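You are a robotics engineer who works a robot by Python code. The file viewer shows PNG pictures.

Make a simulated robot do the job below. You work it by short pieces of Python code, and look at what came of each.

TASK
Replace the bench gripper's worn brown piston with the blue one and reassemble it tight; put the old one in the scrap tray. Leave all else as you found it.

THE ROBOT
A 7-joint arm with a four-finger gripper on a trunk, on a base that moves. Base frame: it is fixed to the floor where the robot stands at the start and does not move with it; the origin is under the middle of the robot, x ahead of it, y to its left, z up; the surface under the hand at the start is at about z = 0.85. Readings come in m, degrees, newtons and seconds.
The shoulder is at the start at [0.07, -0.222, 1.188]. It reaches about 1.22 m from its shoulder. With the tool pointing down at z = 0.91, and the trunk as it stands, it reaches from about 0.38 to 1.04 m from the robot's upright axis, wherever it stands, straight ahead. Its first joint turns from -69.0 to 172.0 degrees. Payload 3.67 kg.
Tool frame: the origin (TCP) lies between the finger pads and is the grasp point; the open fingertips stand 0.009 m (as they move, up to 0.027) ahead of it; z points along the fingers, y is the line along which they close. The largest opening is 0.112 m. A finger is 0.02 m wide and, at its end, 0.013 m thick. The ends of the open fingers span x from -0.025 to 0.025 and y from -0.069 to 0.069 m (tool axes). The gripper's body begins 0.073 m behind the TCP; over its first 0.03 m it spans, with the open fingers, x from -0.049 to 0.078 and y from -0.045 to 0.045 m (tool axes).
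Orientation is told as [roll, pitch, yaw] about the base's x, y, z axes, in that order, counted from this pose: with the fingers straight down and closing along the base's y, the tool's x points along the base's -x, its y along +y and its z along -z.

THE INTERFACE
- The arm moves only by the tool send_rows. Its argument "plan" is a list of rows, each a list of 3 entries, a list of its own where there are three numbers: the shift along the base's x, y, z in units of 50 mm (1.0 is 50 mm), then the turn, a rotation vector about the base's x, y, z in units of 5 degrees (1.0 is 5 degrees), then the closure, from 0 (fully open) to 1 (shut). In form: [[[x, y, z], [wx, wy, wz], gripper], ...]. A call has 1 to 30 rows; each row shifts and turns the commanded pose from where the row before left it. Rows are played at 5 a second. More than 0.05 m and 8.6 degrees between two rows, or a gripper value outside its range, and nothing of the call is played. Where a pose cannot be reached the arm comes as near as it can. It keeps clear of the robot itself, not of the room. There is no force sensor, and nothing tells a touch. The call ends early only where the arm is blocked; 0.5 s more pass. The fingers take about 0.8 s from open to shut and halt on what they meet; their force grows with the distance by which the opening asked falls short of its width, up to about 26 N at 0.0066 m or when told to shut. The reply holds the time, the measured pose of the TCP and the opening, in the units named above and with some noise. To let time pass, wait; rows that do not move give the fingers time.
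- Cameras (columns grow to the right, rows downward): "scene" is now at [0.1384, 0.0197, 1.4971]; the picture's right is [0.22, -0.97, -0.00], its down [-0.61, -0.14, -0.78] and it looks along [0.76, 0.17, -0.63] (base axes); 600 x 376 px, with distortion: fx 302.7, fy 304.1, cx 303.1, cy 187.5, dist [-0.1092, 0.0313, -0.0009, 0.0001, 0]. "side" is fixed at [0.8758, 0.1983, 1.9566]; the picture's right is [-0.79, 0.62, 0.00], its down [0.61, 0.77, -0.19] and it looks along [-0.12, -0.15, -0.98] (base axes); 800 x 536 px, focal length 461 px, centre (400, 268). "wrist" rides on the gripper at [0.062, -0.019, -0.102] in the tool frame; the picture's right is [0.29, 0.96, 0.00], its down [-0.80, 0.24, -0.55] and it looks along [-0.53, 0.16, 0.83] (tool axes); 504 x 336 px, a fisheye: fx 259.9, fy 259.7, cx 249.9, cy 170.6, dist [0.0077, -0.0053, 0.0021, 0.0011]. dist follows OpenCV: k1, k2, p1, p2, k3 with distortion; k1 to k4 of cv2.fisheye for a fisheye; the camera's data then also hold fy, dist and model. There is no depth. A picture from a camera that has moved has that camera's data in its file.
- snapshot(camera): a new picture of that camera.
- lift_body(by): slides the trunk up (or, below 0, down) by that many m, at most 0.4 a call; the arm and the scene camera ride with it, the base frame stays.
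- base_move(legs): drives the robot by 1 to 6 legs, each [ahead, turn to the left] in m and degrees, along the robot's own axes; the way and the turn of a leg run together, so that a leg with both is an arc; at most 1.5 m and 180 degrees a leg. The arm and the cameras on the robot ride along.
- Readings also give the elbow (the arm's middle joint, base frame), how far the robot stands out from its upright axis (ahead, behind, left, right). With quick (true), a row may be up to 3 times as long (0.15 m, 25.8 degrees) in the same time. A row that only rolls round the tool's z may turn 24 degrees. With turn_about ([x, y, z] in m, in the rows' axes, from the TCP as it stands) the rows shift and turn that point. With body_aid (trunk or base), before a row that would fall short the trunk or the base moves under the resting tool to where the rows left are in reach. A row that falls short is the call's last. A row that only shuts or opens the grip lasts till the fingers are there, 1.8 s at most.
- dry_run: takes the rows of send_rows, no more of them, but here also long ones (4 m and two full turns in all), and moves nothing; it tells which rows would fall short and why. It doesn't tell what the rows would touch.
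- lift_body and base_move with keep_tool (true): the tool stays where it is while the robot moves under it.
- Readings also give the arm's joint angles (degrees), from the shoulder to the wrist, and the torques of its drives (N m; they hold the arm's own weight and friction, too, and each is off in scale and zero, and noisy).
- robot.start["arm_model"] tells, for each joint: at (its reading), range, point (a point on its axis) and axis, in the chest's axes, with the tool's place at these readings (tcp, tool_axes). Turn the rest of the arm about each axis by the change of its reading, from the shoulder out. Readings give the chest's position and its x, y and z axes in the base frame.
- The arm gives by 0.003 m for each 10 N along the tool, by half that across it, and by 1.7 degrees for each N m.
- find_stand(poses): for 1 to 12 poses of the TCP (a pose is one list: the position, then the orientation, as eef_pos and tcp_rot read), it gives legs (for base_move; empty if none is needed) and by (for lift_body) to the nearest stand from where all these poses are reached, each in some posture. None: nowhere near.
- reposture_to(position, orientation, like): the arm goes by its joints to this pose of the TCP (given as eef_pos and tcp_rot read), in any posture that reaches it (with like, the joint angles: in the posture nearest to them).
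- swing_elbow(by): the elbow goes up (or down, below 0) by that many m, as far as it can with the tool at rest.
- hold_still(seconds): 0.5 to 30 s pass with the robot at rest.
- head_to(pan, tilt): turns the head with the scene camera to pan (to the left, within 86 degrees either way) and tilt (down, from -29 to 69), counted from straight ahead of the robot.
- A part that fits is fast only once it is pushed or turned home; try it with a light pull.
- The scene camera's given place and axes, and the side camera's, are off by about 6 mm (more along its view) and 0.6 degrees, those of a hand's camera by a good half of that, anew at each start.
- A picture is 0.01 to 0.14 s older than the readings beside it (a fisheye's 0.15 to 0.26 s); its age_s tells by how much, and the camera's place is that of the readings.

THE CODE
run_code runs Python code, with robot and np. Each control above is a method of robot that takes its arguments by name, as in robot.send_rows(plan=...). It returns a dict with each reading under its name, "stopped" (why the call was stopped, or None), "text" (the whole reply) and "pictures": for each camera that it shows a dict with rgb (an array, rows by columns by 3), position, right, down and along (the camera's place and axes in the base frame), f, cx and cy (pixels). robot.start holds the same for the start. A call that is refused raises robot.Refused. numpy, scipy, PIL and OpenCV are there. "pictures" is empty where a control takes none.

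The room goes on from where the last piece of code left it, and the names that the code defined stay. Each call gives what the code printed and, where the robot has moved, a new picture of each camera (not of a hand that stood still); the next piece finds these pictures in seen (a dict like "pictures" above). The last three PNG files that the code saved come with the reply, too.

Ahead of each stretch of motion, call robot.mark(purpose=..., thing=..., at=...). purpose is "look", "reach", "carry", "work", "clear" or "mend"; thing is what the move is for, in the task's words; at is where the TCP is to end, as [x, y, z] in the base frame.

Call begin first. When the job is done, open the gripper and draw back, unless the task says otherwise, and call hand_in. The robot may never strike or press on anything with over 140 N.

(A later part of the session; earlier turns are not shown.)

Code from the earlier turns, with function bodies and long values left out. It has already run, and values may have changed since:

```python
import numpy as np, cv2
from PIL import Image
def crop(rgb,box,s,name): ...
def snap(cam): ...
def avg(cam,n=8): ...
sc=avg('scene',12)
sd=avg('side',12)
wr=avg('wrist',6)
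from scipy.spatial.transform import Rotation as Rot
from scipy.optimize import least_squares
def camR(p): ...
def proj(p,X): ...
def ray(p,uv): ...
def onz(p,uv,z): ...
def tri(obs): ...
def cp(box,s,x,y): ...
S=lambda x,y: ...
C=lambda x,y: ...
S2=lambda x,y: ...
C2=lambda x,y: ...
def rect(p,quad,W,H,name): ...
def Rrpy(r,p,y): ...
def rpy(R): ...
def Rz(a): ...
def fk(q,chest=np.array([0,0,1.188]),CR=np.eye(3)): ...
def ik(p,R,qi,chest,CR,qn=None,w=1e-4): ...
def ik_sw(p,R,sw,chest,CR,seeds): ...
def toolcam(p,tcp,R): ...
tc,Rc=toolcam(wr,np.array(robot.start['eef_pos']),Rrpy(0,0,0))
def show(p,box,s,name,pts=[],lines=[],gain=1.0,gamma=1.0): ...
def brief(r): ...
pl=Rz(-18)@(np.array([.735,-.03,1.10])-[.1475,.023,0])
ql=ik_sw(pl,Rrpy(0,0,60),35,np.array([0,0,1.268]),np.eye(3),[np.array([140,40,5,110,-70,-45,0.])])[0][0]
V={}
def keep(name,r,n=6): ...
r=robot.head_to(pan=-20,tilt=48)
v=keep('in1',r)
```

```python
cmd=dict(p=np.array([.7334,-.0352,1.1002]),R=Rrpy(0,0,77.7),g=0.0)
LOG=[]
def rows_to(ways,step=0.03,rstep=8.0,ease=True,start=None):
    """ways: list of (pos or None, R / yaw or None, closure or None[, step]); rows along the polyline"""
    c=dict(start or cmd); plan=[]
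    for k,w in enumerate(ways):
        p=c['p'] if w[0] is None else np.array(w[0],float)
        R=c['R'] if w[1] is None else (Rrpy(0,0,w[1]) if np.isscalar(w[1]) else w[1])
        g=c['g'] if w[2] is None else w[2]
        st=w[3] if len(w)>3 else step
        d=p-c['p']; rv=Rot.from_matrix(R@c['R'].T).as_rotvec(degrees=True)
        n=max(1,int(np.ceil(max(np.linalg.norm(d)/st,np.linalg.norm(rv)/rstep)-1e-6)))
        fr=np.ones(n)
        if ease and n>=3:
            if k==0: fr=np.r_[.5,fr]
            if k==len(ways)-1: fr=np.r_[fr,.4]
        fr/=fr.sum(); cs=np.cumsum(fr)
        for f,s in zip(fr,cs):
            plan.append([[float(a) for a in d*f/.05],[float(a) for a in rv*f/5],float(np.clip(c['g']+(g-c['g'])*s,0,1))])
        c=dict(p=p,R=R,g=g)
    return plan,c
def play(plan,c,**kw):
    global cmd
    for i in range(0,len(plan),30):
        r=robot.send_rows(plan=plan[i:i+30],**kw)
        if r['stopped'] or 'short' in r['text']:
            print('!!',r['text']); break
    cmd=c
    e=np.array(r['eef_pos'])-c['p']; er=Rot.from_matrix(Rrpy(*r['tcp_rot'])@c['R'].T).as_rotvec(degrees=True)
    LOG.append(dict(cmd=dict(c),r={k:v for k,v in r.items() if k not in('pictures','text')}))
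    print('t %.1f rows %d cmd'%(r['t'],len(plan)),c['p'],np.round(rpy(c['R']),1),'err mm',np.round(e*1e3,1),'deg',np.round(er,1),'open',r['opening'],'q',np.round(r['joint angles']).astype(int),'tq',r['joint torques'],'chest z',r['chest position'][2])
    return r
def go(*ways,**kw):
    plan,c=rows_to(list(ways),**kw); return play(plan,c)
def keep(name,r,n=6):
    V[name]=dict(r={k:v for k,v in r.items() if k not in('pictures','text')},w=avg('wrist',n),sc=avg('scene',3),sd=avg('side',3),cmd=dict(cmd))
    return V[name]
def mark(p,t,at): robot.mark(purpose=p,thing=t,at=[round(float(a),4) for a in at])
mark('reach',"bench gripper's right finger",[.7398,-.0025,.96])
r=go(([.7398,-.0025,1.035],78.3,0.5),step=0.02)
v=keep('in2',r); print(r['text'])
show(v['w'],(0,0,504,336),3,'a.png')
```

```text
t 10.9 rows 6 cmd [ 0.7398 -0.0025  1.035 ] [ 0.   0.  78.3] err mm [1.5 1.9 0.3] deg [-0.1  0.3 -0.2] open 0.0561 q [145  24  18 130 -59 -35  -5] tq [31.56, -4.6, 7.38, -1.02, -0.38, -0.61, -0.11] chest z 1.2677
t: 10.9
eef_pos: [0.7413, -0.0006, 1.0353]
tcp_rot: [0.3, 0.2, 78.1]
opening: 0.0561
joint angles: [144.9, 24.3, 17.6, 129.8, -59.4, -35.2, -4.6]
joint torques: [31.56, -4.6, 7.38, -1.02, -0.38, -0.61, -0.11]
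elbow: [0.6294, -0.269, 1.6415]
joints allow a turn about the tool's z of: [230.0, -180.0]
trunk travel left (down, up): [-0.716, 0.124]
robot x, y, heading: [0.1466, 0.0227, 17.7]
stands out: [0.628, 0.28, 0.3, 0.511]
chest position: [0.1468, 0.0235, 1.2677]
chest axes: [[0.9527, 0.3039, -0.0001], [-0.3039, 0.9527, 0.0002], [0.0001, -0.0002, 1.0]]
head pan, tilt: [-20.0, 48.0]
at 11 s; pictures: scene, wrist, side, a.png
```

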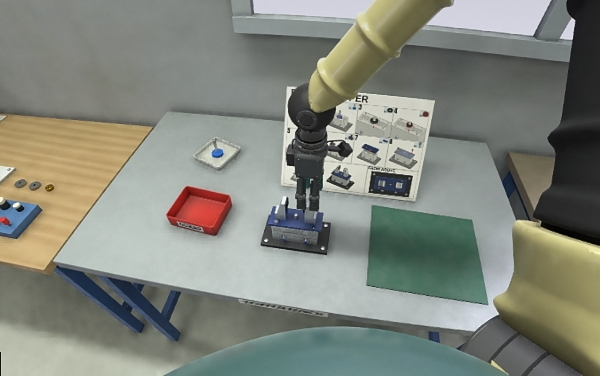

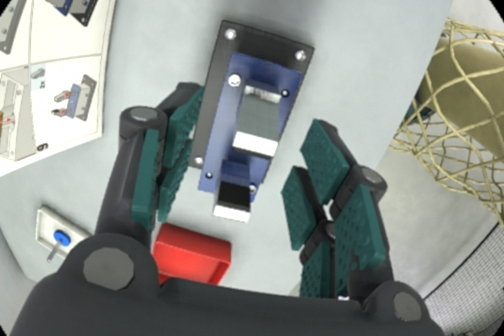

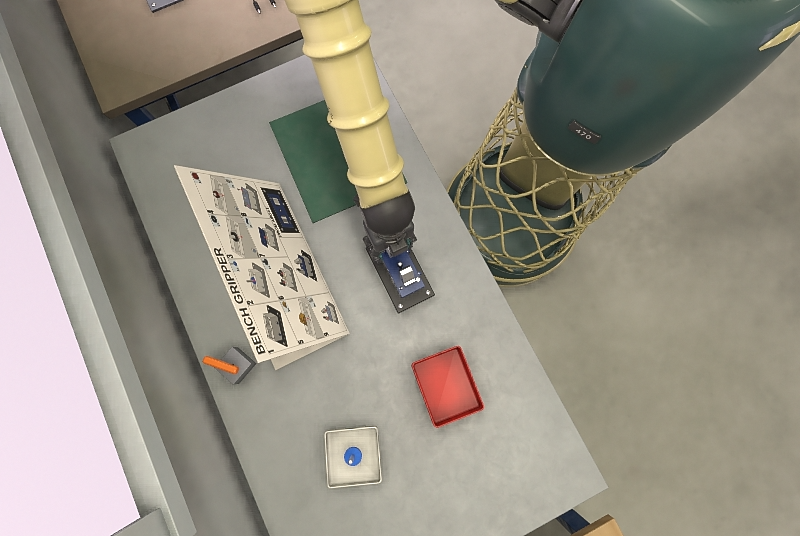

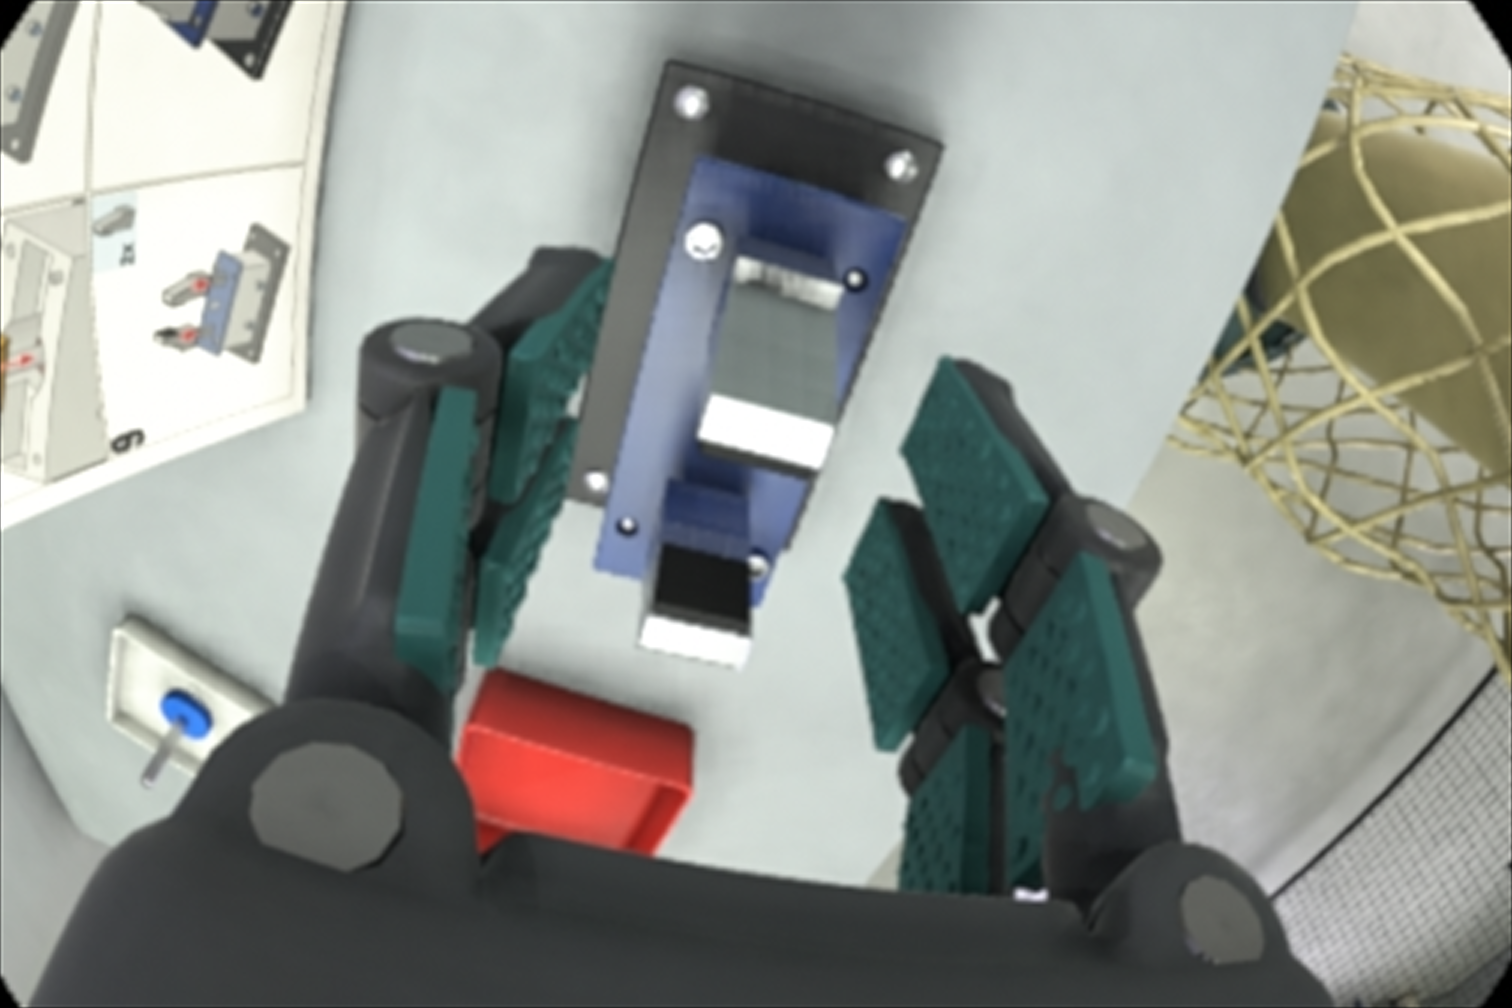

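```python
show(V['in2']['w'],(180,10,325,230),6,'a.png',gamma=1.2)
a=show(V['rep']['w'],(120,120,250,290),6,None); b=show(V['start']['w'],(400,30,504,200),6,None)
Image.fromarray(np.hstack([a,b])).save('b.png')
a=show(V['in1']['w'],(105,70,155,185),8,None,gamma=.7); b=show(V['in1']['w'],(320,125,400,240),8,None,gamma=.7)
Image.fromarray(np.hstack([a,b])).save('c.png')
for i in range(3):
    r=robot.hold_still(seconds=0.5); print(r['eef_pos'],r['tcp_rot'],r['joint angles'],snap('wrist')['position'])
print(V['in2']['w']['position'])
```

```text
[0.7412, -0.0008, 1.0352] [0.3, 0.1, 78.1] [145.0, 24.3, 17.6, 129.9, -59.4, -35.2, -4.6] [ 0.7468 -0.065   1.1372]
[0.7413, -0.0009, 1.0352] [0.3, 0.1, 78.0] [145.0, 24.3, 17.6, 129.9, -59.4, -35.2, -4.5] [ 0.7468 -0.0651  1.1372]
[0.7413, -0.0009, 1.0352] [0.3, 0.1, 78.0] [145.0, 24.3, 17.6, 129.9, -59.4, -35.2, -4.5] [ 0.7468 -0.0651  1.1372]
[ 0.7468 -0.0647  1.1374]
at 12 s; pictures: scene, wrist, side, a.png, b.png, c.png
```

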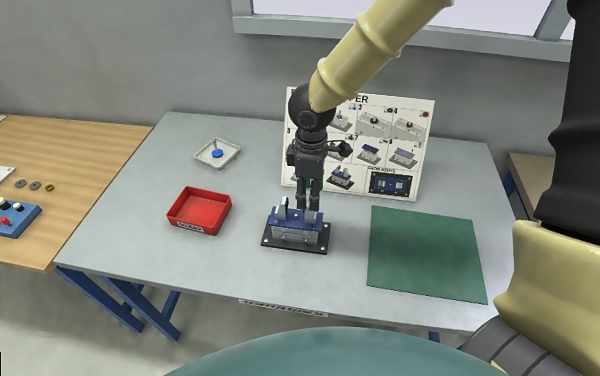

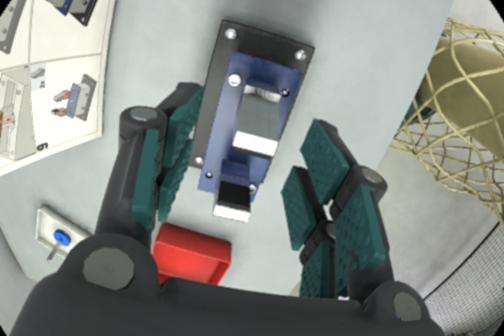

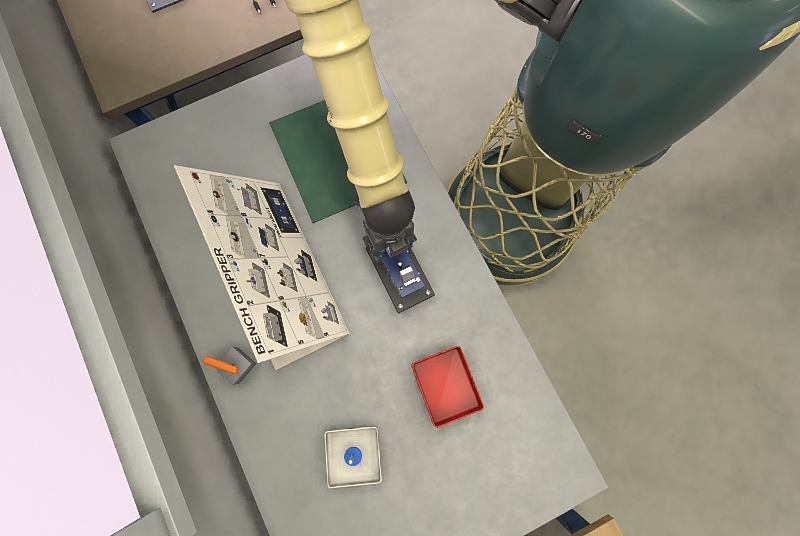

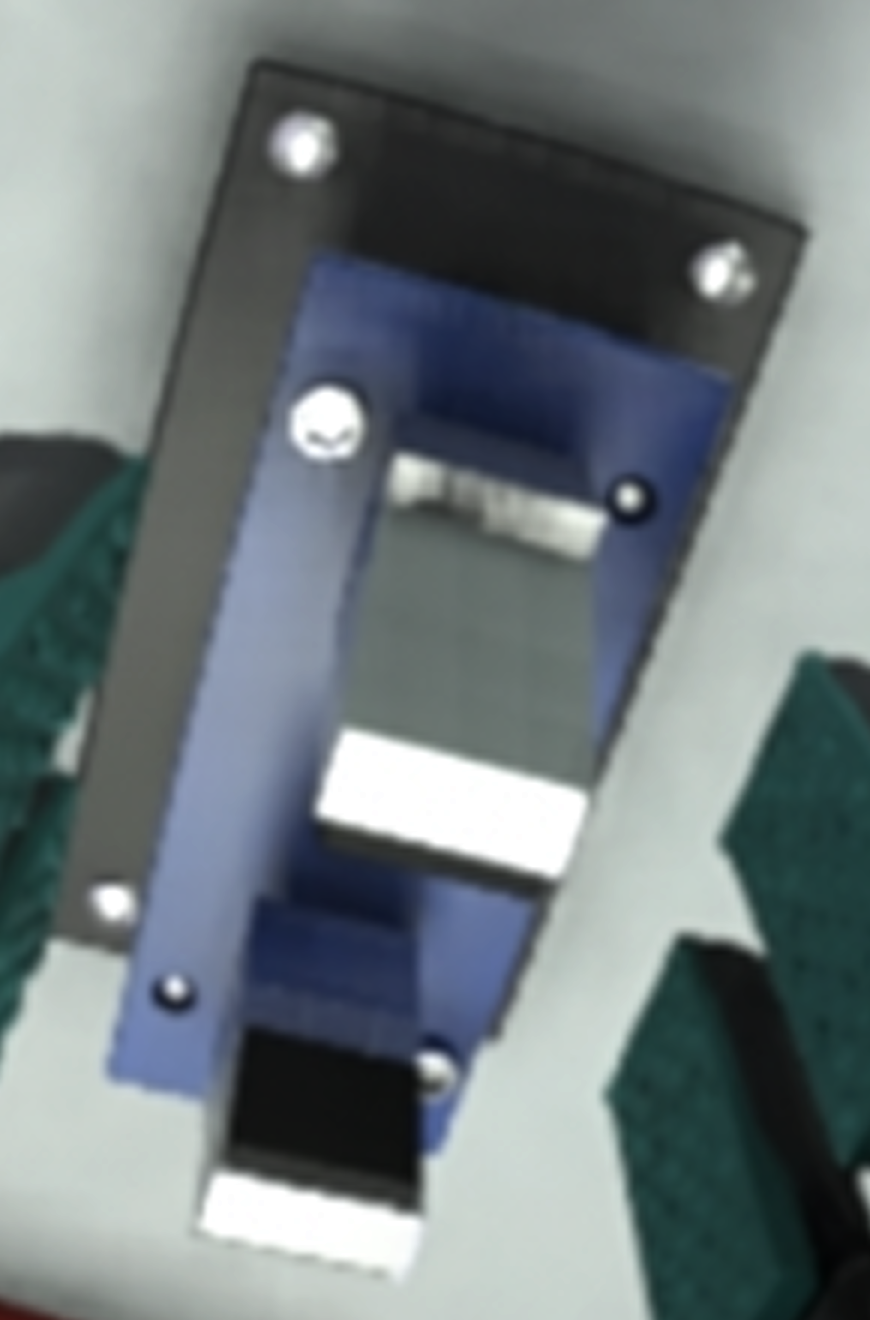

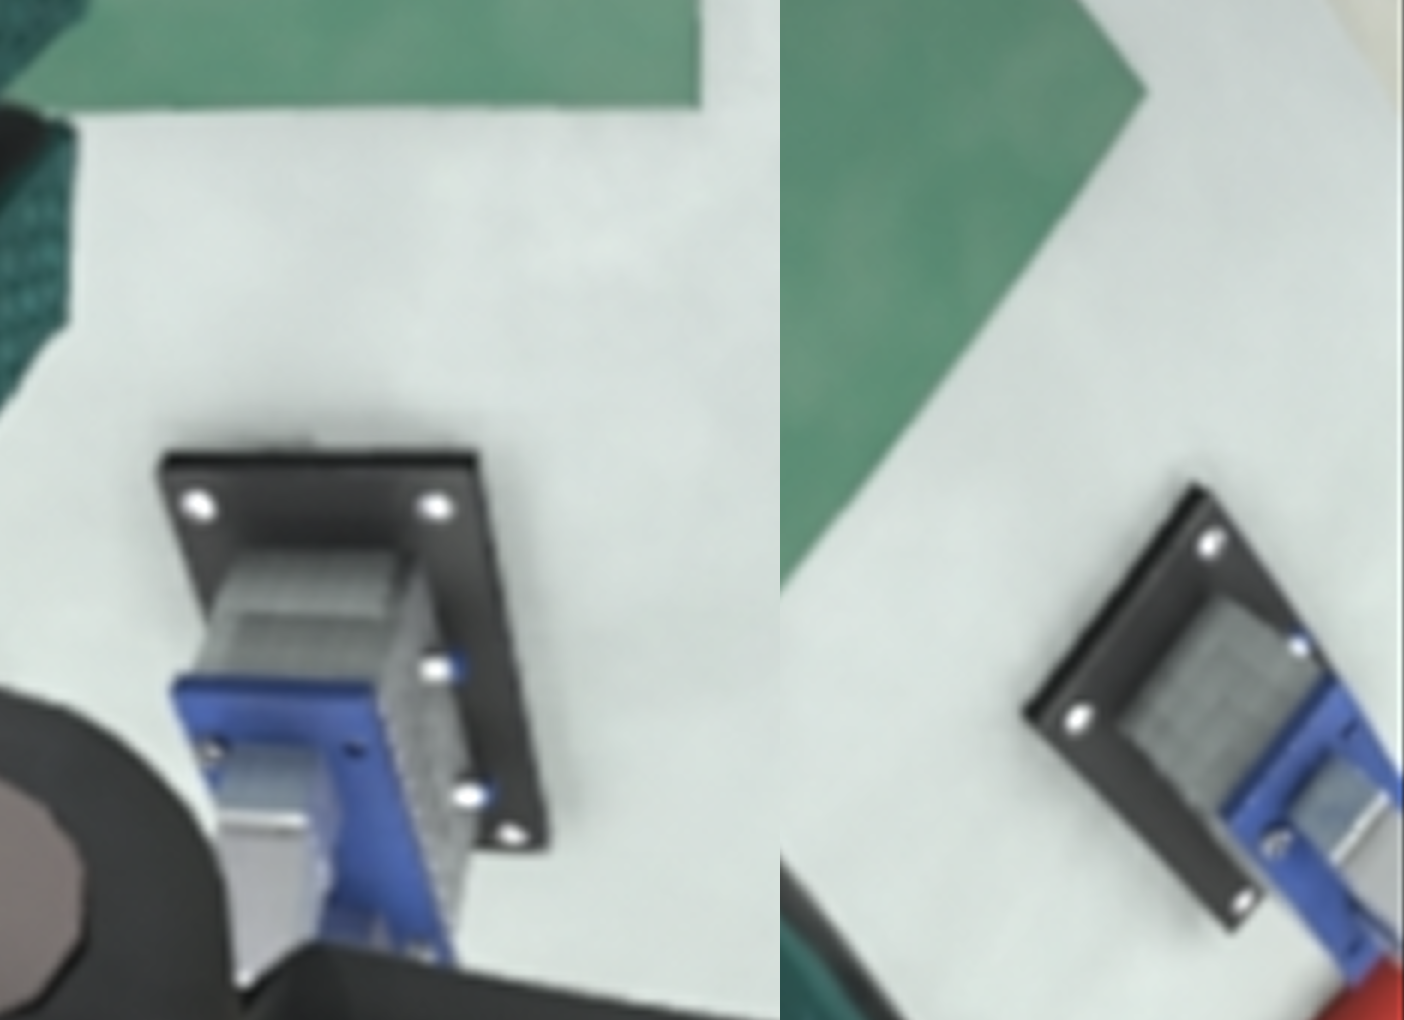

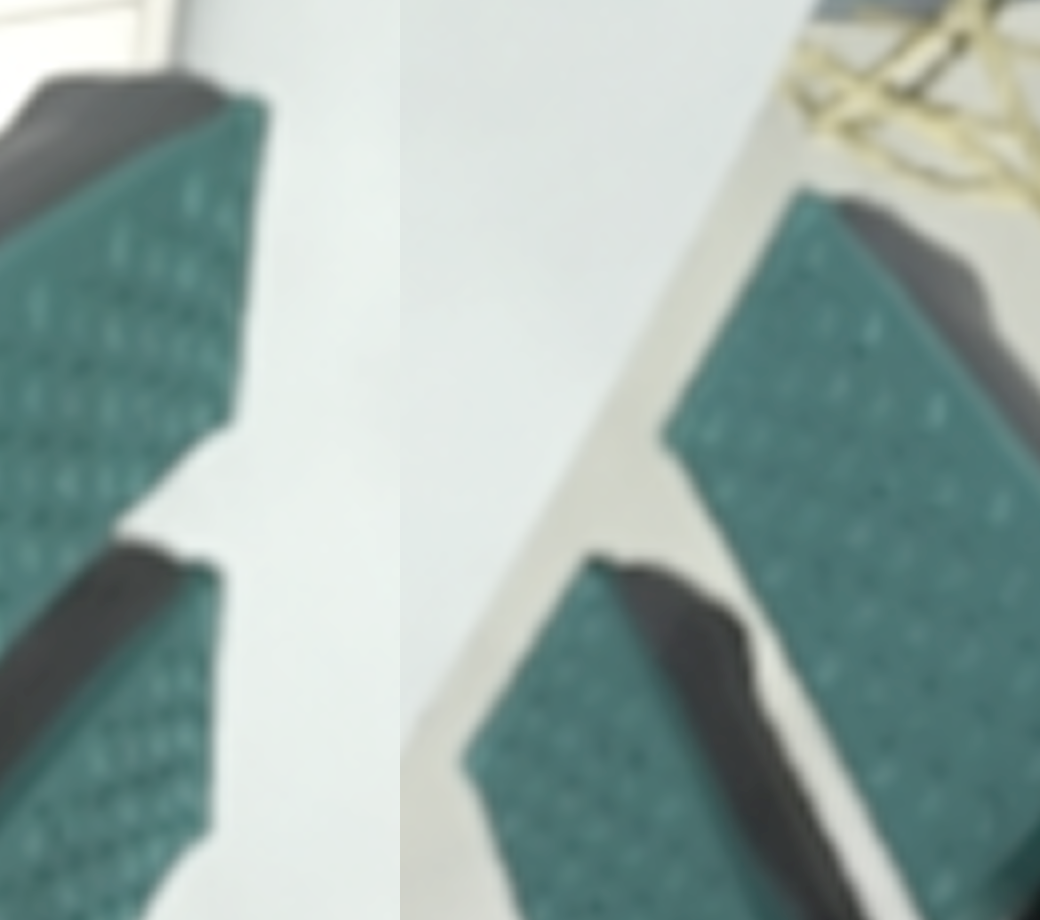

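```python
OB=[]  # (view, cam, point, uv, sigma)
def add(view,cam,org,s,d,sig=None,dx=0):
    for n,(x,y) in d.items(): OB.append((view,cam,n,cp(org,s,x-dx,y),sig or (0.4 if cam=='w' else 0.4)))
add('in1','w',(185,35),7,dict(bBR=(297,147),bFR=(688,258),bBL=(123,848),pBR=(252,64),pFR=(769,208),pBL=(63,882),cBR=(303,279),cFR=(666,378),cBL=(122,1006),cFL=(428,1076),sR=(312,426),dR=(577,485),dL=(184,921),fR1=(313,691),fR2=(517,741),fR3=(494,817),fR4=(294,763),fL4=(201,1116),fL3=(378,1158),fL1=(214,1062),fL2=(392,1100),hR1=(364,459),hR2=(545,505)))
add('in2','w',(180,10),6,dict(bBR=(302,147),bFR=(722,272),bBL=(112,902),pBR=(253,60),pFR=(810,232),cBR=(318,252),cFR=(737,378),cBL=(107,1078),cFL=(441,1155),sR=(327,423),dR=(629,497),dL=(174,988),fR1=(343,728),fR2=(588,794),fR3=(557,884),fR4=(314,815),fL4=(198,1228),fL3=(405,1280),fL1=(216,1168),fL2=(423,1217),hR1=(394,449),hR2=(608,512)))
add('rep','w',(120,120),6,dict(bBR=(198,504),bFR=(435,506),bFL=(511,834),pFL=(549,851),cBR=(173,694),cFR=(376,698),mNL=(701,108)),0.5)
add('start','w',(400,30),6,dict(bBR=(1078,718),bFR=(1211,542),bBL=(1243,902),pBL=(1232,933),cBR=(1230,822),mNL=(1149,91)),0.6,dx=780)
add('start','w',(0,0),3,dict(mFR=(664,185)),0.6)
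add('in1','w',(0,0),3,dict(mNL=(1104,32)),0.6)
add('start','sd',(355,220),10,dict(bFL=(730,722),bFR=(452,160),bBR=(173,298),bBL=(455,860),rod=(450,440),cFL=(698,660),cFR=(432,143),cBR=(208,245),cBL=(470,778),sR=(273,304),sL=(628,595),dL=(460,680),pBR=(105,275),pFR=(463,103),pFL=(803,748),pBL=(433,937)))
add('start','sc',(295,175),9,dict(bFL=(184,513),bFR=(661,666),bBR=(722,498),rod=(480,318),cFL=(238,352),cFR=(668,478),cBR=(720,355),cBL=(303,235),pBR=(767,487)),0.5)
add('in1','sc',(255,185),12,dict(bFL=(133,665),bFR=(814,761),bBR=(850,487),rod=(493,358),cFL=(160,462),cFR=(797,545),cBR=(825,335),cBL=(218,255),pBR=(910,452),sL=(255,434)),0.5)
add('start','sd',(0,0),1,dict(mFR=(270.5,122.5),mNR=(361.5,86.5),mNL=(407.5,183.5),mFL=(313.5,222.5)),0.8)
add('in1','sc',(0,0),1,dict(mFR=(477.5,220.5),mNR=(488,304.5),mNL=(367,286),mFL=(371.5,206.5)),0.8)
PAD=[]
for (x,y),(a,b) in {(.025,-.056):(270,100),(.005,-.056):(235,420),(-.005,-.056):(222,568),(-.025,-.056):(212,828)}.items(): PAD.append((np.array([x,y,.009]),cp((105,70),8,a,b)))
for (x,y),(a,b) in {(.025,.056):(805,185),(.005,.056):(660,437),(-.005,.056):(592,550),(-.025,.056):(461,763)}.items(): PAD.append((np.array([x,y,.009]),cp((320,125),8,a-400,b)))
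def mkcam(p,pos,R):
    q=dict(p); q['position']=pos; q['right'],q['down'],q['along']=R.T; return q
def fp(x):
    c=mkcam(wr,x[:3],Rc@Rot.from_rotvec(x[3:6]).as_matrix())
    return np.concatenate([proj(c,P_)[0]-uv for P_,uv in PAD])
s=least_squares(fp,np.r_[tc,0,0,0]); print('PnP pads',s.x[:3],np.degrees(s.x[3:]),np.round(s.fun,1))
for k in V:
    a=V[k]['w']['position']-np.array(V[k]['r']['eef_pos'])-Rrpy(*V[k]['r']['tcp_rot'])@np.array([.062,-.019,-.102]); print(k,a*1e3)
def BA(mode='tcp',sp=.0006,sr=.002,verbose=True,padw=0.0):
    names=sorted({o[2] for o in OB}); views=sorted({o[0] for o in OB if o[1]=='w'})
    X0=[]
    for n in names:
        ob=[(V[o[0]][o[1]],o[3]) for o in OB if o[2]==n]
        X0.append(tri(ob)[0] if len(ob)>1 else onz(*ob[0],.86))
    def cams(x):
        out={}
        for (vw,c) in {(o[0],o[1]) for o in OB}:
            p=V[vw][c]
            if c=='w':
                i=views.index(vw); d=x[18+6*i:24+6*i]
                if mode=='tcp':
                    T=np.array(V[vw]['r']['eef_pos']); R=Rrpy(*V[vw]['r']['tcp_rot'])
                else:
                    R=camR(p)@Rc.T; T=p['position']-R@np.array([.062,-.019,-.102])
                R=Rot.from_rotvec(d[3:]).as_matrix()@R; T=T+d[:3]
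                out[vw,c]=mkcam(p,T+R@(np.array([.062,-.019,-.102])+x[:3]),R@Rc@Rot.from_rotvec(x[3:6]).as_matrix())
            else:
                d=x[6:12] if c=='sc' else x[12:18]; R=camR(p)
                out[vw,c]=mkcam(p,p['position']+R@d[:3],R@Rot.from_rotvec(d[3:]).as_matrix())
        return out
    nv=18+6*len(views); grp={}
    for o in OB: grp.setdefault((o[0],o[1]),[]).append(o)
    def f(x):
        C_=cams(x); X=x[nv:].reshape(-1,3); res=[]
        for k,L in grp.items():
            res.append(((proj(C_[k],X[[names.index(o[2]) for o in L]])-np.array([o[3] for o in L]))/np.array([o[4] for o in L])[:,None]).ravel())
        res.append(x[:6]/[.003,.003,.003,.005,.005,.005]); res.append(x[6:18]/([.005,.005,.008,.008,.008,.008]*2))
        res.append(x[18:nv]/([sp]*3+[sr]*3)[:6]*1 if len(views)==1 else x[18:nv]/np.tile([sp]*3+[sr]*3,len(views)))
        if padw: res.append(padw*fp(np.r_[np.array([.062,-.019,-.102])+x[:3],x[3:6]]))
        return np.concatenate(res)
    s=least_squares(f,np.r_[np.zeros(nv),np.ravel(X0)],loss='soft_l1',f_scale=2,x_scale=1e-3)
    x=s.x; X=dict(zip(names,x[nv:].reshape(-1,3)))
    if verbose:
        print(mode,'cost',s.cost,'n',len(s.fun)); print('wrist',x[:3]*1e3,np.degrees(x[3:6])); print('scene',x[6:9]*1e3,np.degrees(x[9:12])); print('side',x[12:15]*1e3,np.degrees(x[15:18]))
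        for i,vw in enumerate(views): print('  ',vw,np.round(x[18+6*i:21+6*i]*1e3,2),np.round(np.degrees(x[21+6*i:24+6*i]),2))
    return x,X,cams(x)
for m in('tcp','cam'):
    x,X,CC=BA(m)
    for n in X: print(n,X[n],end='; ')
    print()
```

```text
PnP pads [ 0.0618 -0.0156 -0.0961] [-0.0108 -0.511  -0.1205] [-0.2 -0.4 -0.   0.2  0.3  0.   0.2  0.2  0.1 -0.3  0.   0.1 -0.2  0.5 -0.1 -0.3]
start [1.5 0.2 0.7]
rep [-0.4977 -1.1716 -0.8747]
in1 [-1.1688  0.315  -0.    ]
in2 [-0.9028  0.2471 -0.0149]
tcp cost 33.97860913020708 n 248
wrist [-0.4568  0.6697  0.8389] [ 0.0825 -0.097   0.0947]
scene [ 0.9554  1.6128 -3.5943] [ 0.2335 -0.049   0.1909]
side [ 2.2589  0.0941 -8.6895] [ 0.2018  0.0771 -0.0986]
   in1 [-0.02  0.78  0.09] [ 0.06 -0.03 -0.06]
   in2 [-0.02 -0.56 -0.08] [-0.07  0.02  0.  ]
   rep [-0.06 -0.1   0.04] [0.02 0.03 0.07]
   start [ 0.   -0.06 -0.07] [-0.04  0.01 -0.03]
bBL [0.7955 0.1021 0.8649]; bBR [ 0.7641 -0.0485  0.864 ]; bFL [0.7225 0.1177 0.8643]; bFR [ 0.6908 -0.0335  0.8646]; cBL [0.7854 0.0956 0.9317]; cBR [ 0.7568 -0.0386  0.9322]; cFL [0.7284 0.1065 0.9328]; cFR [ 0.701  -0.027   0.9316]; dL [0.7739 0.0768 0.931 ]; dR [ 0.7133 -0.0093  0.9336]; fL1 [0.7614 0.0617 0.9914]; fL2 [0.7357 0.0613 0.9984]; fL3 [0.737  0.0721 0.9984]; fL4 [0.7635 0.0718 0.9916]; fR1 [ 0.7487 -0.0027  1.0008]; fR2 [0.7226 0.0078 0.99  ]; fR3 [0.7247 0.0181 0.9917]; fR4 [0.7512 0.0105 0.9943]; hR1 [ 0.7454 -0.0205  0.9627]; hR2 [ 0.7197 -0.0139  0.9579]; mFL [ 0.8358 -0.1971  0.8522]; mFR [ 0.7636 -0.49    0.8561]; mNL [ 0.5853 -0.1346  0.855 ]; mNR [ 0.5138 -0.4236  0.8563]; pBL [0.8101 0.1135 0.8621]; pBR [ 0.7731 -0.0633  0.8639]; pFL [0.713  0.1324 0.8629]; pFR [ 0.6768 -0.0436  0.8646]; rod [0.7431 0.0344 0.9458]; sL [0.7324 0.0856 0.9365]; sR [ 0.7541 -0.0171  0.9378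]; 
cam cost 34.68232350653543 n 248
wrist [0.2003 0.0762 0.7391] [ 0.0949 -0.0533 -0.0549]
scene [ 1.3586  1.7009 -3.9352] [ 0.2302 -0.0611  0.1562]
side [ 2.3696 -0.3723 -9.027 ] [ 0.203   0.0772 -0.187 ]
   in1 [0.3  0.69 0.05] [ 0.06 -0.11 -0.  ]
   in2 [-0.2  -0.66 -0.07] [-0.09  0.07 -0.02]
   rep [-0.15  0.06  0.09] [0.04 0.04 0.07]
   start [-0.03 -0.08 -0.09] [-0.04  0.01 -0.04]
bBL [0.7952 0.1019 0.8651]; bBR [ 0.7638 -0.0488  0.8643]; bFL [0.7219 0.1174 0.8648]; bFR [ 0.6905 -0.0339  0.8647]; cBL [0.785  0.0953 0.9319]; cBR [ 0.7565 -0.0389  0.9325]; cFL [0.728  0.1061 0.933 ]; cFR [ 0.7006 -0.0274  0.9317]; dL [0.7735 0.0766 0.9312]; dR [ 0.713  -0.0097  0.9337]; fL1 [0.7608 0.0609 0.9921]; fL2 [0.7352 0.0605 0.999 ]; fL3 [0.7366 0.0713 0.999 ]; fL4 [0.763  0.071  0.9924]; fR1 [ 0.7483 -0.0035  1.0018]; fR2 [0.7222 0.0071 0.9906]; fR3 [0.7244 0.0175 0.9923]; fR4 [0.7507 0.0096 0.9955]; hR1 [ 0.7451 -0.0209  0.9629]; hR2 [ 0.7193 -0.0143  0.9581]; mFL [ 0.8358 -0.1973  0.8521]; mFR [ 0.7646 -0.4906  0.8556]; mNL [ 0.5852 -0.1353  0.8549]; mNR [ 0.514  -0.4245  0.856 ]; pBL [0.8097 0.1133 0.8623]; pBR [ 0.7729 -0.0636  0.8641]; pFL [0.7124 0.1322 0.8633]; pFR [ 0.6765 -0.0439  0.8647]; rod [0.7428 0.0341 0.946 ]; sL [0.732  0.0853 0.9368]; sR [ 0.7538 -0.0174  0.9378];
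at 12 s; pictures: none, as the robot has not moved
```

```python
OB[:]=[o for o in OB if o[2][0] not in 'fh']
x,X,CC=BA('tcp',padw=2.5)
def frame(X):
    u=(X['bFL']+X['bBL']-X['bFR']-X['bBR']); u[2]=0; u/=np.linalg.norm(u)
    c=(X['bFL']+X['bBL']+X['bFR']+X['bBR'])/4; c[2]=0
    return c,u,np.array([u[1],-u[0],0])
G0,U,Vv=frame(X); print(G0,np.degrees(np.arctan2(U[1],U[0])))
def G(u,v,z): return G0+U*u+Vv*v+[0,0,z]
def uvz(P): P=np.array(P)-G0; return np.array([P@U,P@Vv,P[2]])
for n in X: print(n,np.round(uvz(X[n])*1e3,1),end='; ')
print()
CAMt=np.array([.062,-.019,-.102])+x[:3]; CAMR=Rc@Rot.from_rotvec(x[3:6]).as_matrix(); DSC=x[6:12].copy(); DSD=x[12:18].copy()
def W(v):
    T=np.array(v['r']['eef_pos']); R=Rrpy(*v['r']['tcp_rot']); return mkcam(v['w'],T+R@CAMt,R@CAMR)
def WT(v): return mkcam(v['w'],CAMt,CAMR)
def SC(v,k='sc'):
    p=v[k]; d=DSC if k=='sc' else DSD; R=camR(p); return mkcam(p,p['position']+R@d[:3],R@Rot.from_rotvec(d[3:]).as_matrix())
c2=W(V['in2']); cs=SC(V['in1']); c1=W(V['in1'])
for n,a,a1,b in [('R outer front',(588,794),(517,741),(648,262)),('R inner front',(557,884),(494,817),(600,258)),('R outer back',(343,728),(313,691),(665,173)),('L outer front',(405,1280),(378,1158),(312,228)),('L inner front',(423,1217),(392,1100),(358,232)),('R shoulder front',(608,512),(545,505),(730,405))]:
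    P_,e=tri([(c2,cp((180,10),6,*a)),(c1,cp((185,35),7,*a1)),(cs,cp((255,185),12,*b))]); print(n,np.round(uvz(P_)*1e3,1),e)
for n,a in dict(fR1=(343,728),fR2=(588,794),fR3=(557,884),fR4=(314,815),fL4=(198,1228),fL3=(405,1280),fL1=(216,1168),fL2=(423,1217)).items(): print(n,np.round(uvz(onz(c2,cp((180,10),6,*a),.993))*1e3,1))
# pad tips at half opening
for uv,y in [((946,357),.028),((901,452),.028),((880,498),.028),((843,577),.028)]:
    d=ray(WT(V['in2']),cp((0,0),3,*uv)); print(CAMt+d*(y-CAMt[1])/d[1])
for uv,y in [((1037,505),.028),((965,615),.028)]:
    d=ray(WT(V['in2']),cp((0,0),3,*uv)); print('pad root',CAMt+d*(y-CAMt[1])/d[1])
print(uvz(V['in2']['r']['eef_pos']))
```

```text
tcp cost 38.16512346354833 n 224
wrist [-0.7282  2.5092  5.7648] [ 0.132  -0.1285 -0.0404]
scene [ 1.1399  3.5424 -0.2752] [ 0.0577 -0.1035  0.174 ]
side [ 3.0176 -0.5577 -4.1896] [ 0.1403  0.1143 -0.2008]
   in1 [0.05 0.79 0.04] [ 0.1  -0.01 -0.08]
   in2 [-0.01 -0.36 -0.  ] [-0.09  0.01  0.  ]
   rep [ 0.06 -0.21  0.01] [0.   0.02 0.05]
   start [-0.19 -0.05  0.  ] [-0.01  0.04  0.  ]
[0.7419 0.035  0.    ] 78.27354185171292
bBL [ 77.   37.3 859.8]; bBR [-76.9  37.4 859.2]; bFL [ 77.2 -37.3 859.4]; bFR [-77.3 -37.4 859.8]; cBL [ 68.4  28.7 926.9]; cBR [-68.7  28.2 927.5]; cFL [ 67.3 -29.3 928. ]; cFR [-68.8 -28.9 927. ]; dL [ 47.7  21.2 926.2]; dR [-49.  -20.4 928.8]; mFL [-207.8  138.1  846.4]; mFR [-508.4  127.6  850.8]; mNL [-197.7 -119.9  850.2]; mNR [-495.5 -130.8  850.8]; pBL [ 91.1  49.3 857. ]; pBR [-89.6  49.3 858.8]; pFL [ 89.7 -49.7 857.8]; pFR [-90.  -49.1 859.5]; rod [ -0.2  -0.1 941.2]; sL [ 47.8 -21.1 931.8]; sR [-48.2  21.1 933. ]; 
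R outer front [-35.4 -12.5 995.9] [array([ 0.71, -1.1 ]), array([-0.87,  1.28]), array([0.18, 0.16])]
R inner front [-25.2 -12.9 996.3] [array([ 0.92, -1.17]), array([-0.53,  0.63]), array([-0.07, -0.03])]
R outer back [-34.7  12.7 994. ] [array([-0.07, -1.43]), array([0.03, 0.97]), array([0.  , 0.01])]
L outer front [ 33.1 -13.6 995.5] [array([ 0.4 , -0.93]), array([-0.04,  0.43]), array([-0.08, -0.13])]
L inner front [ 23.5 -12.9 994.5] [array([ 0.18, -0.79]), array([-0.26,  0.78]), array([0.08, 0.06])]
R shoulder front [-52.6 -13.2 953.5] [array([ 0.13, -1.16]), array([-0.13,  0.82]), array([-0.01,  0.02])]
fR1 [-33.3  12.3 993. ]
fR2 [-33.3 -13.1 993. ]
fR3 [-22.6 -13.5 993. ]
fR4 [-23.3  12.6 993. ]
fL4 [ 35.3  12.3 993. ]
fL3 [ 36.5 -14.3 993. ]
fL1 [ 25.2  12.2 993. ]
fL2 [ 25.6 -13.4 993. ]
[0.0252 0.028  0.0228]
[0.0054 0.028  0.0242]
[-0.0049  0.028   0.0243]
[-0.0244  0.028   0.0246]
pad root [ 0.0265  0.028  -0.0245]
pad root [ 0.0078  0.028  -0.0227]
[-0.035   0.0067  1.0353]
at 12 s; pictures: none, as the robot has not moved
```

```python
def anchor(r):
    cmd['p']=np.array(r['eef_pos']); cmd['R']=Rrpy(*r['tcp_rot'])
YAW=78.3
anchor(r)
mark('reach',"bench gripper's right finger",G(-.038,0,.966))
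r=go((G(-.038,0,1.015),YAW,0.55,.012),(G(-.038,0,.966),YAW,0.55,.015)); print(uvz(r['eef_pos']))
v=keep('fR_pre',r)
def box(u0,u1,v0,v1,z): return [G(u0,v0,z),G(u1,v0,z),G(u1,v1,z),G(u0,v1,z),G(u0,v0,z)]
show(W(v),(100,0,400,300),4,'a.png',lines=[box(-.0685,.0685,-.029,.029,.927),box(-.034,-.024,-.013,.013,.995)],pts=[G(-.048,.021,.933),G(-.048,-.021,.927)])
show(SC(v),(255,165,340,260),10,'b.png')
```

```text
t 14.3 rows 7 cmd [ 0.7341 -0.0022  0.966 ] [ 0.   0.  78.3] err mm [-2.6 -2.1 -0.6] deg [-0.1 -0.2  0.3] open 0.0499 q [139  18  14 130 -67 -25   3] tq [34.94, -1.94, 6.47, 1.6, -0.32, -0.49, 0.01] chest z 1.2669
[-0.0406 -0.0022  0.9654]
at 14 s; pictures: scene, wrist, side, a.png, b.png
```

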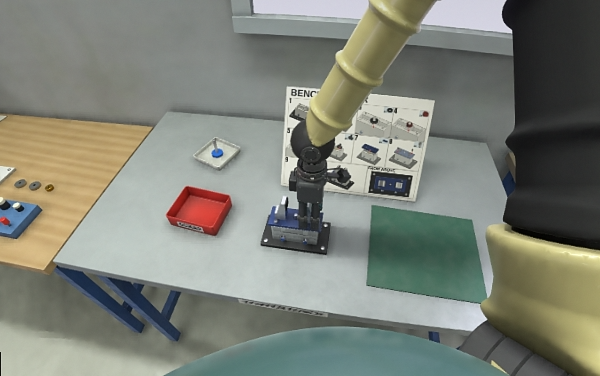

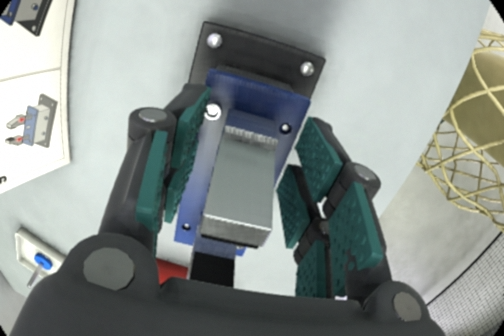

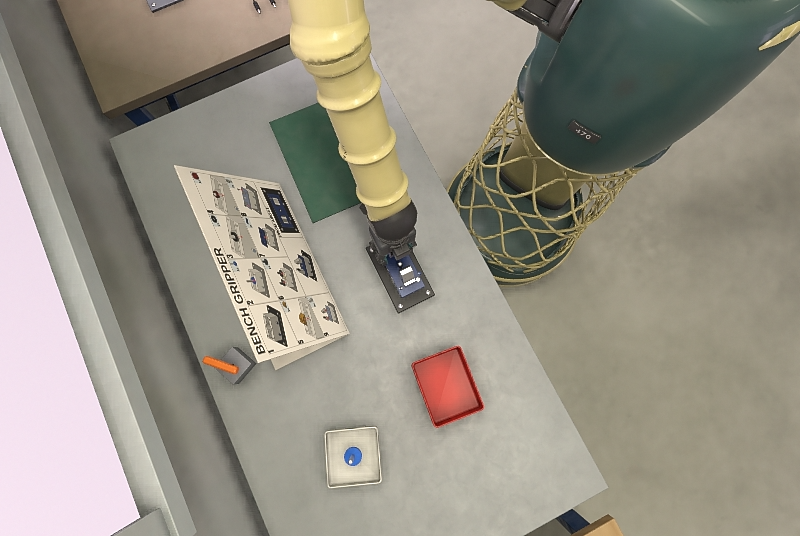

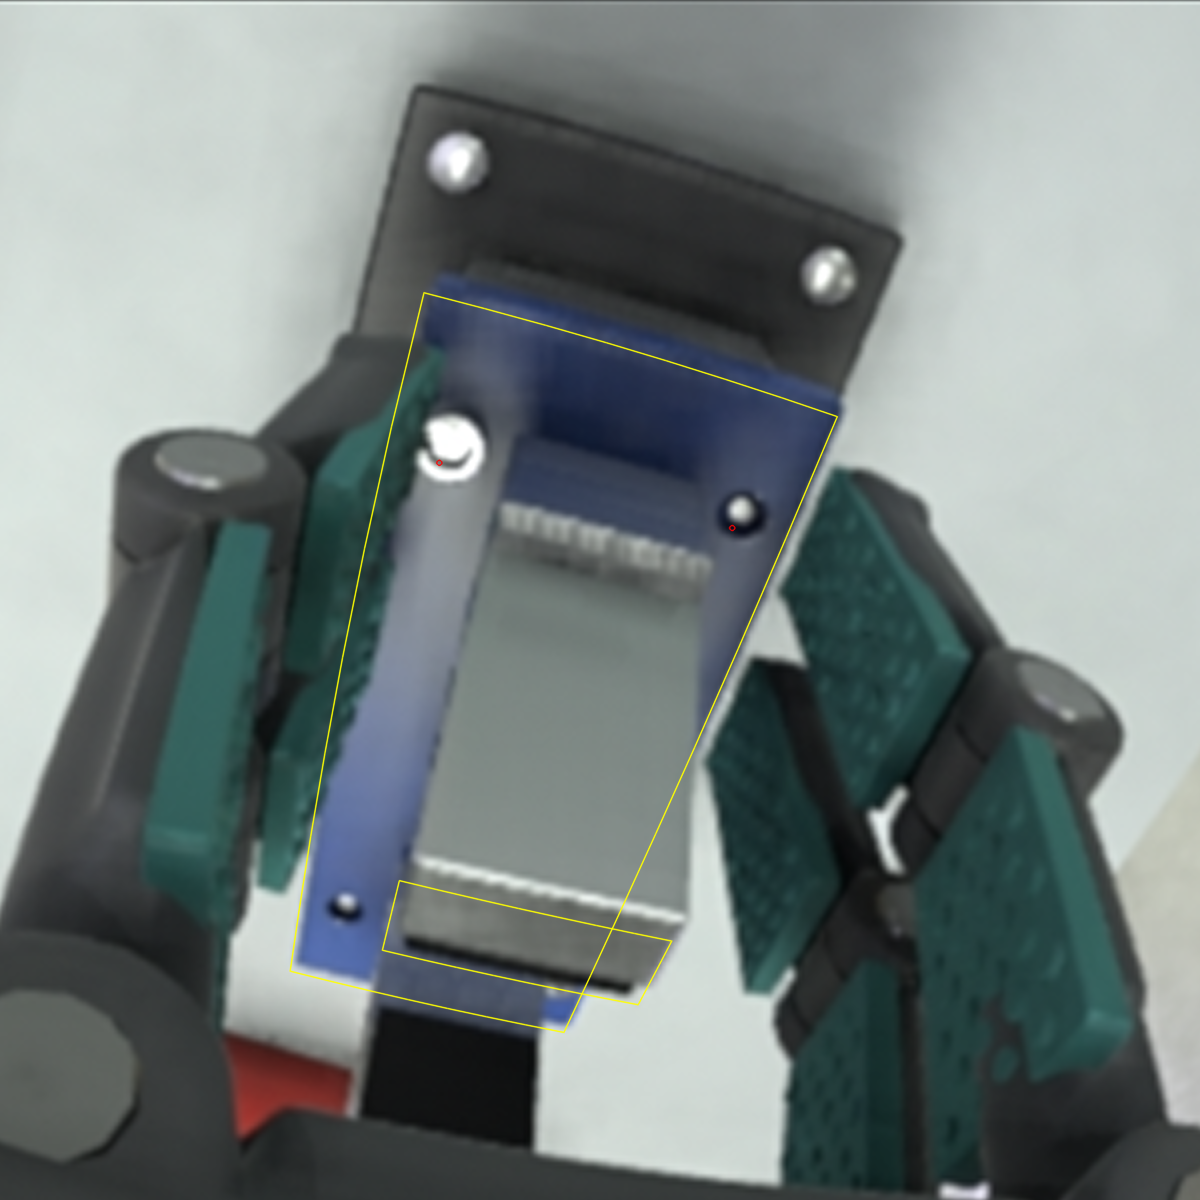

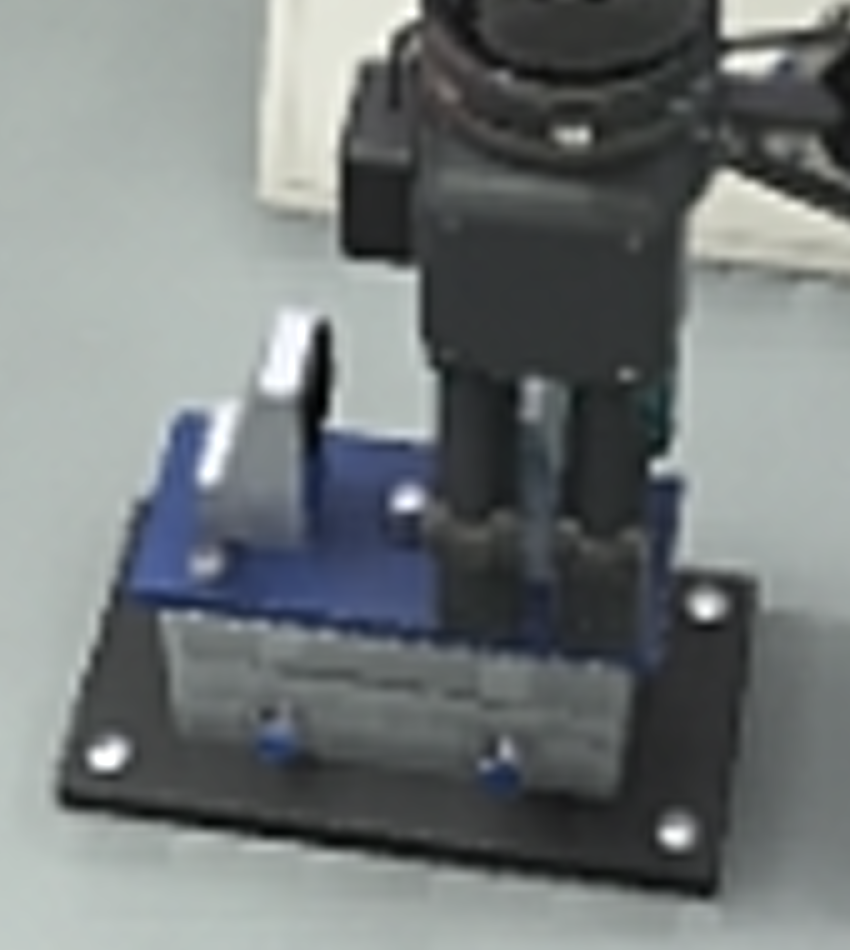

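```python
add('fR_pre','w',(100,0),4,dict(bBR=(458,161),bFR=(829,275),pBR=(417,85),pFR=(905,237),sR=(450,447),dR=(741,514),dL=(346,908),cBL=(296,966)))
for m in ('tcp','cam'):
    x,X,CC=BA(m,padw=2.5,sp=.001)
    for n in X: print(n,np.round(uvz(X[n])*1e3,1),end='; ')
    print()
for k in V:
    rr=V[k]['r']; R=Rrpy(*rr['tcp_rot'])
    a=V[k]['w']['position']-np.array(rr['eef_pos'])-R@np.array([.062,-.019,-.102])
    pf,Rf,_=fk(np.array(rr['joint angles']),np.array(rr['chest position']),np.array(rr['chest axes']).T)
    print(k,a*1e3,Rot.from_matrix(camR(V[k]['w'])@Rc.T@R.T).as_rotvec(degrees=True),'fk-read',(pf-rr['eef_pos'])*1e3)
```

```text
tcp cost 40.31840262276447 n 246
wrist [-0.8931  2.5072  5.6719] [ 0.2161 -0.1062 -0.0272]
scene [1.4016 3.4675 0.276 ] [ 0.0257 -0.0682  0.1934]
side [ 3.0148 -0.7694 -2.3074] [ 0.1734  0.1088 -0.1953]
   fR_pre [0.78 1.16 0.22] [-0.02  0.    0.01]
   in1 [-0.28  0.63 -0.02] [ 0.06  0.   -0.08]
   in2 [-0.37 -0.82 -0.05] [-0.07  0.01 -0.  ]
   rep [ 0.05 -0.44  0.14] [0.02 0.02 0.05]
   start [-0.38 -0.25 -0.11] [-0.03  0.03 -0.01]
bBL [ 76.1  37.  859.9]; bBR [-77.8  37.1 859.3]; bFL [ 76.3 -37.6 859.4]; bFR [-78.  -37.6 859.8]; cBL [ 67.5  28.4 927.1]; cBR [-69.4  27.9 927.5]; cFL [ 66.4 -29.5 928.1]; cFR [-69.5 -29.1 927. ]; dL [ 46.6  20.8 927. ]; dR [-49.3 -20.9 927.5]; mFL [-208.5  137.6  846.3]; mFR [-508.8  127.1  850.6]; mNL [-198.3 -120.1  850.6]; mNR [-496.  -131.1  850.5]; pBL [ 90.1  49.  857. ]; pBR [-90.3  48.9 858.6]; pFL [ 88.7 -49.9 857.8]; pFR [-90.7 -49.4 859. ]; rod [ -1.   -0.4 941.2]; sL [ 47.  -21.3 931.9]; sR [-48.8  20.8 932. ]; 
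cam cost 41.930694367166595 n 246
wrist [-0.9307  2.3095  5.6929] [ 0.2108 -0.0255 -0.0627]
scene [ 1.2946  3.7395 -0.1461] [ 0.0539 -0.107   0.166 ]
side [ 3.135  -0.843  -2.4082] [ 0.1745  0.1459 -0.2421]
   fR_pre [ 0.85  0.09 -1.  ] [-0.05 -0.01  0.01]
   in1 [0.5  0.73 0.31] [ 0.09 -0.06 -0.01]
   in2 [-0.33 -0.76  0.39] [-0.07  0.03 -0.01]
   rep [-0.06  0.16  0.51] [0.06 0.02 0.05]
   start [-1.22 -0.16 -0.17] [-0.03  0.07  0.03]
bBL [ 76.4  36.3 860.9]; bBR [-77.2  36.3 860.1]; bFL [ 76.7 -38.4 860.6]; bFR [-77.4 -38.3 860.7]; cBL [ 67.8  27.7 928.1]; cBR [-68.9  27.2 928.3]; cFL [ 66.8 -30.2 928.9]; cFR [-69.  -29.8 927.7]; dL [ 46.9  20.2 928.1]; dR [-48.8 -21.5 928.2]; mFL [-207.6  136.9  847.5]; mFR [-508.2  127.5  850.9]; mNL [-197.8 -120.6  851.1]; mNR [-495.1 -131.3  851.6]; pBL [ 90.5  48.2 857.9]; pBR [-89.7  48.  859.6]; pFL [ 89.2 -50.7 859. ]; pFR [-90.1 -50.  860.3]; rod [ -0.5  -1.  941.9]; sL [ 47.4 -22.  932.8]; sR [-48.4  20.1 932.9]; 
start [1.5 0.2 0.7] [0. 0. 0.] fk-read [ 0.2118 -0.2881 -0.0887]
rep [-0.4977 -1.1716 -0.8747] [ 0.1272 -0.1338  0.0496] fk-read [ 1.4348 -0.8385  1.5579]
in1 [-1.1688  0.315  -0.    ] [ 0.0471  0.1009 -0.1936] fk-read [ 0.0556  2.3347 -0.8426]
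in2 [-0.9028  0.2471 -0.0149] [ 0.0937 -0.0777 -0.079 ] fk-read [ 0.0913  1.39   -0.5814]
fR_pre [-0.4565  1.1872  1.8262] [ 0.1935  0.0812 -0.0501] fk-read [0.8602 1.4763 0.7397]
at 14 s; pictures: none, as the robot has not moved
```

```python
x,X,CC=BA('tcp',padw=2.5,sp=.001,verbose=False)
G0,U,Vv=frame(X); print(G0,np.degrees(np.arctan2(U[1],U[0])))
CAMt=np.array([.062,-.019,-.102])+x[:3]; CAMR=Rc@Rot.from_rotvec(x[3:6]).as_matrix(); DSC=x[6:12].copy(); DSD=x[12:18].copy()
# go back to the pure commanded pose (undo the re-anchoring)
cmd['p']=cmd['p']-np.array([.0015,.0016,.0002]); cmd['R']=Rot.from_rotvec([-.1,.3,-.3],degrees=True).as_matrix().T@cmd['R']
print(uvz(cmd['p']),rpy(cmd['R']))
def rel(du=0,dv=0,dz=0): return cmd['p']+U*du+Vv*dv+np.array([0,0,dz])
r=go((rel(dv=.0014),None,0.7),(None,None,1.0)); print(uvz(r['eef_pos']))
v=keep('fR_grip',r)
mark('work',"bench gripper's right finger",rel(dz=.04))
r=go((rel(dz=.012),None,None,.003),ease=False); print(uvz(r['eef_pos']))
v=keep('fR_pull',r)
Image.fromarray(np.hstack([show(W(V[k]),(130,0,360,300),3,None) for k in('fR_grip','fR_pull')])).save('a.png')
```

```text
[0.7414 0.0343 0.    ] 78.27834444423948
[-0.039  -0.0009  0.9658] [-0.2739 -0.158  78.6004]
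t 15.2 rows 2 cmd [ 0.734  -0.004   0.9658] [-0.3 -0.2 78.6] err mm [-0.1  2.2 -1.8] deg [-0.2  0.2 -0. ] open 0.026 q [139  18  14 130 -67 -25   2] tq [35.58, -2.22, 7.91, 1.3, -0.41, -0.41, -0.28] chest z 1.2669
[-0.0368 -0.0001  0.964 ]
t 16.6 rows 4 cmd [ 0.734  -0.004   0.9778] [-0.3 -0.2 78.6] err mm [ 1.   1.  -0.7] deg [-0.2  0.2 -0. ] open 0.026 q [140  19  14 130 -66 -26   1] tq [35.84, -1.81, 7.4, -0.34, -0.31, -0.62, -0.04] chest z 1.2669
[-0.0378  0.0013  0.9771]
at 17 s; pictures: scene, wrist, side, a.png
```

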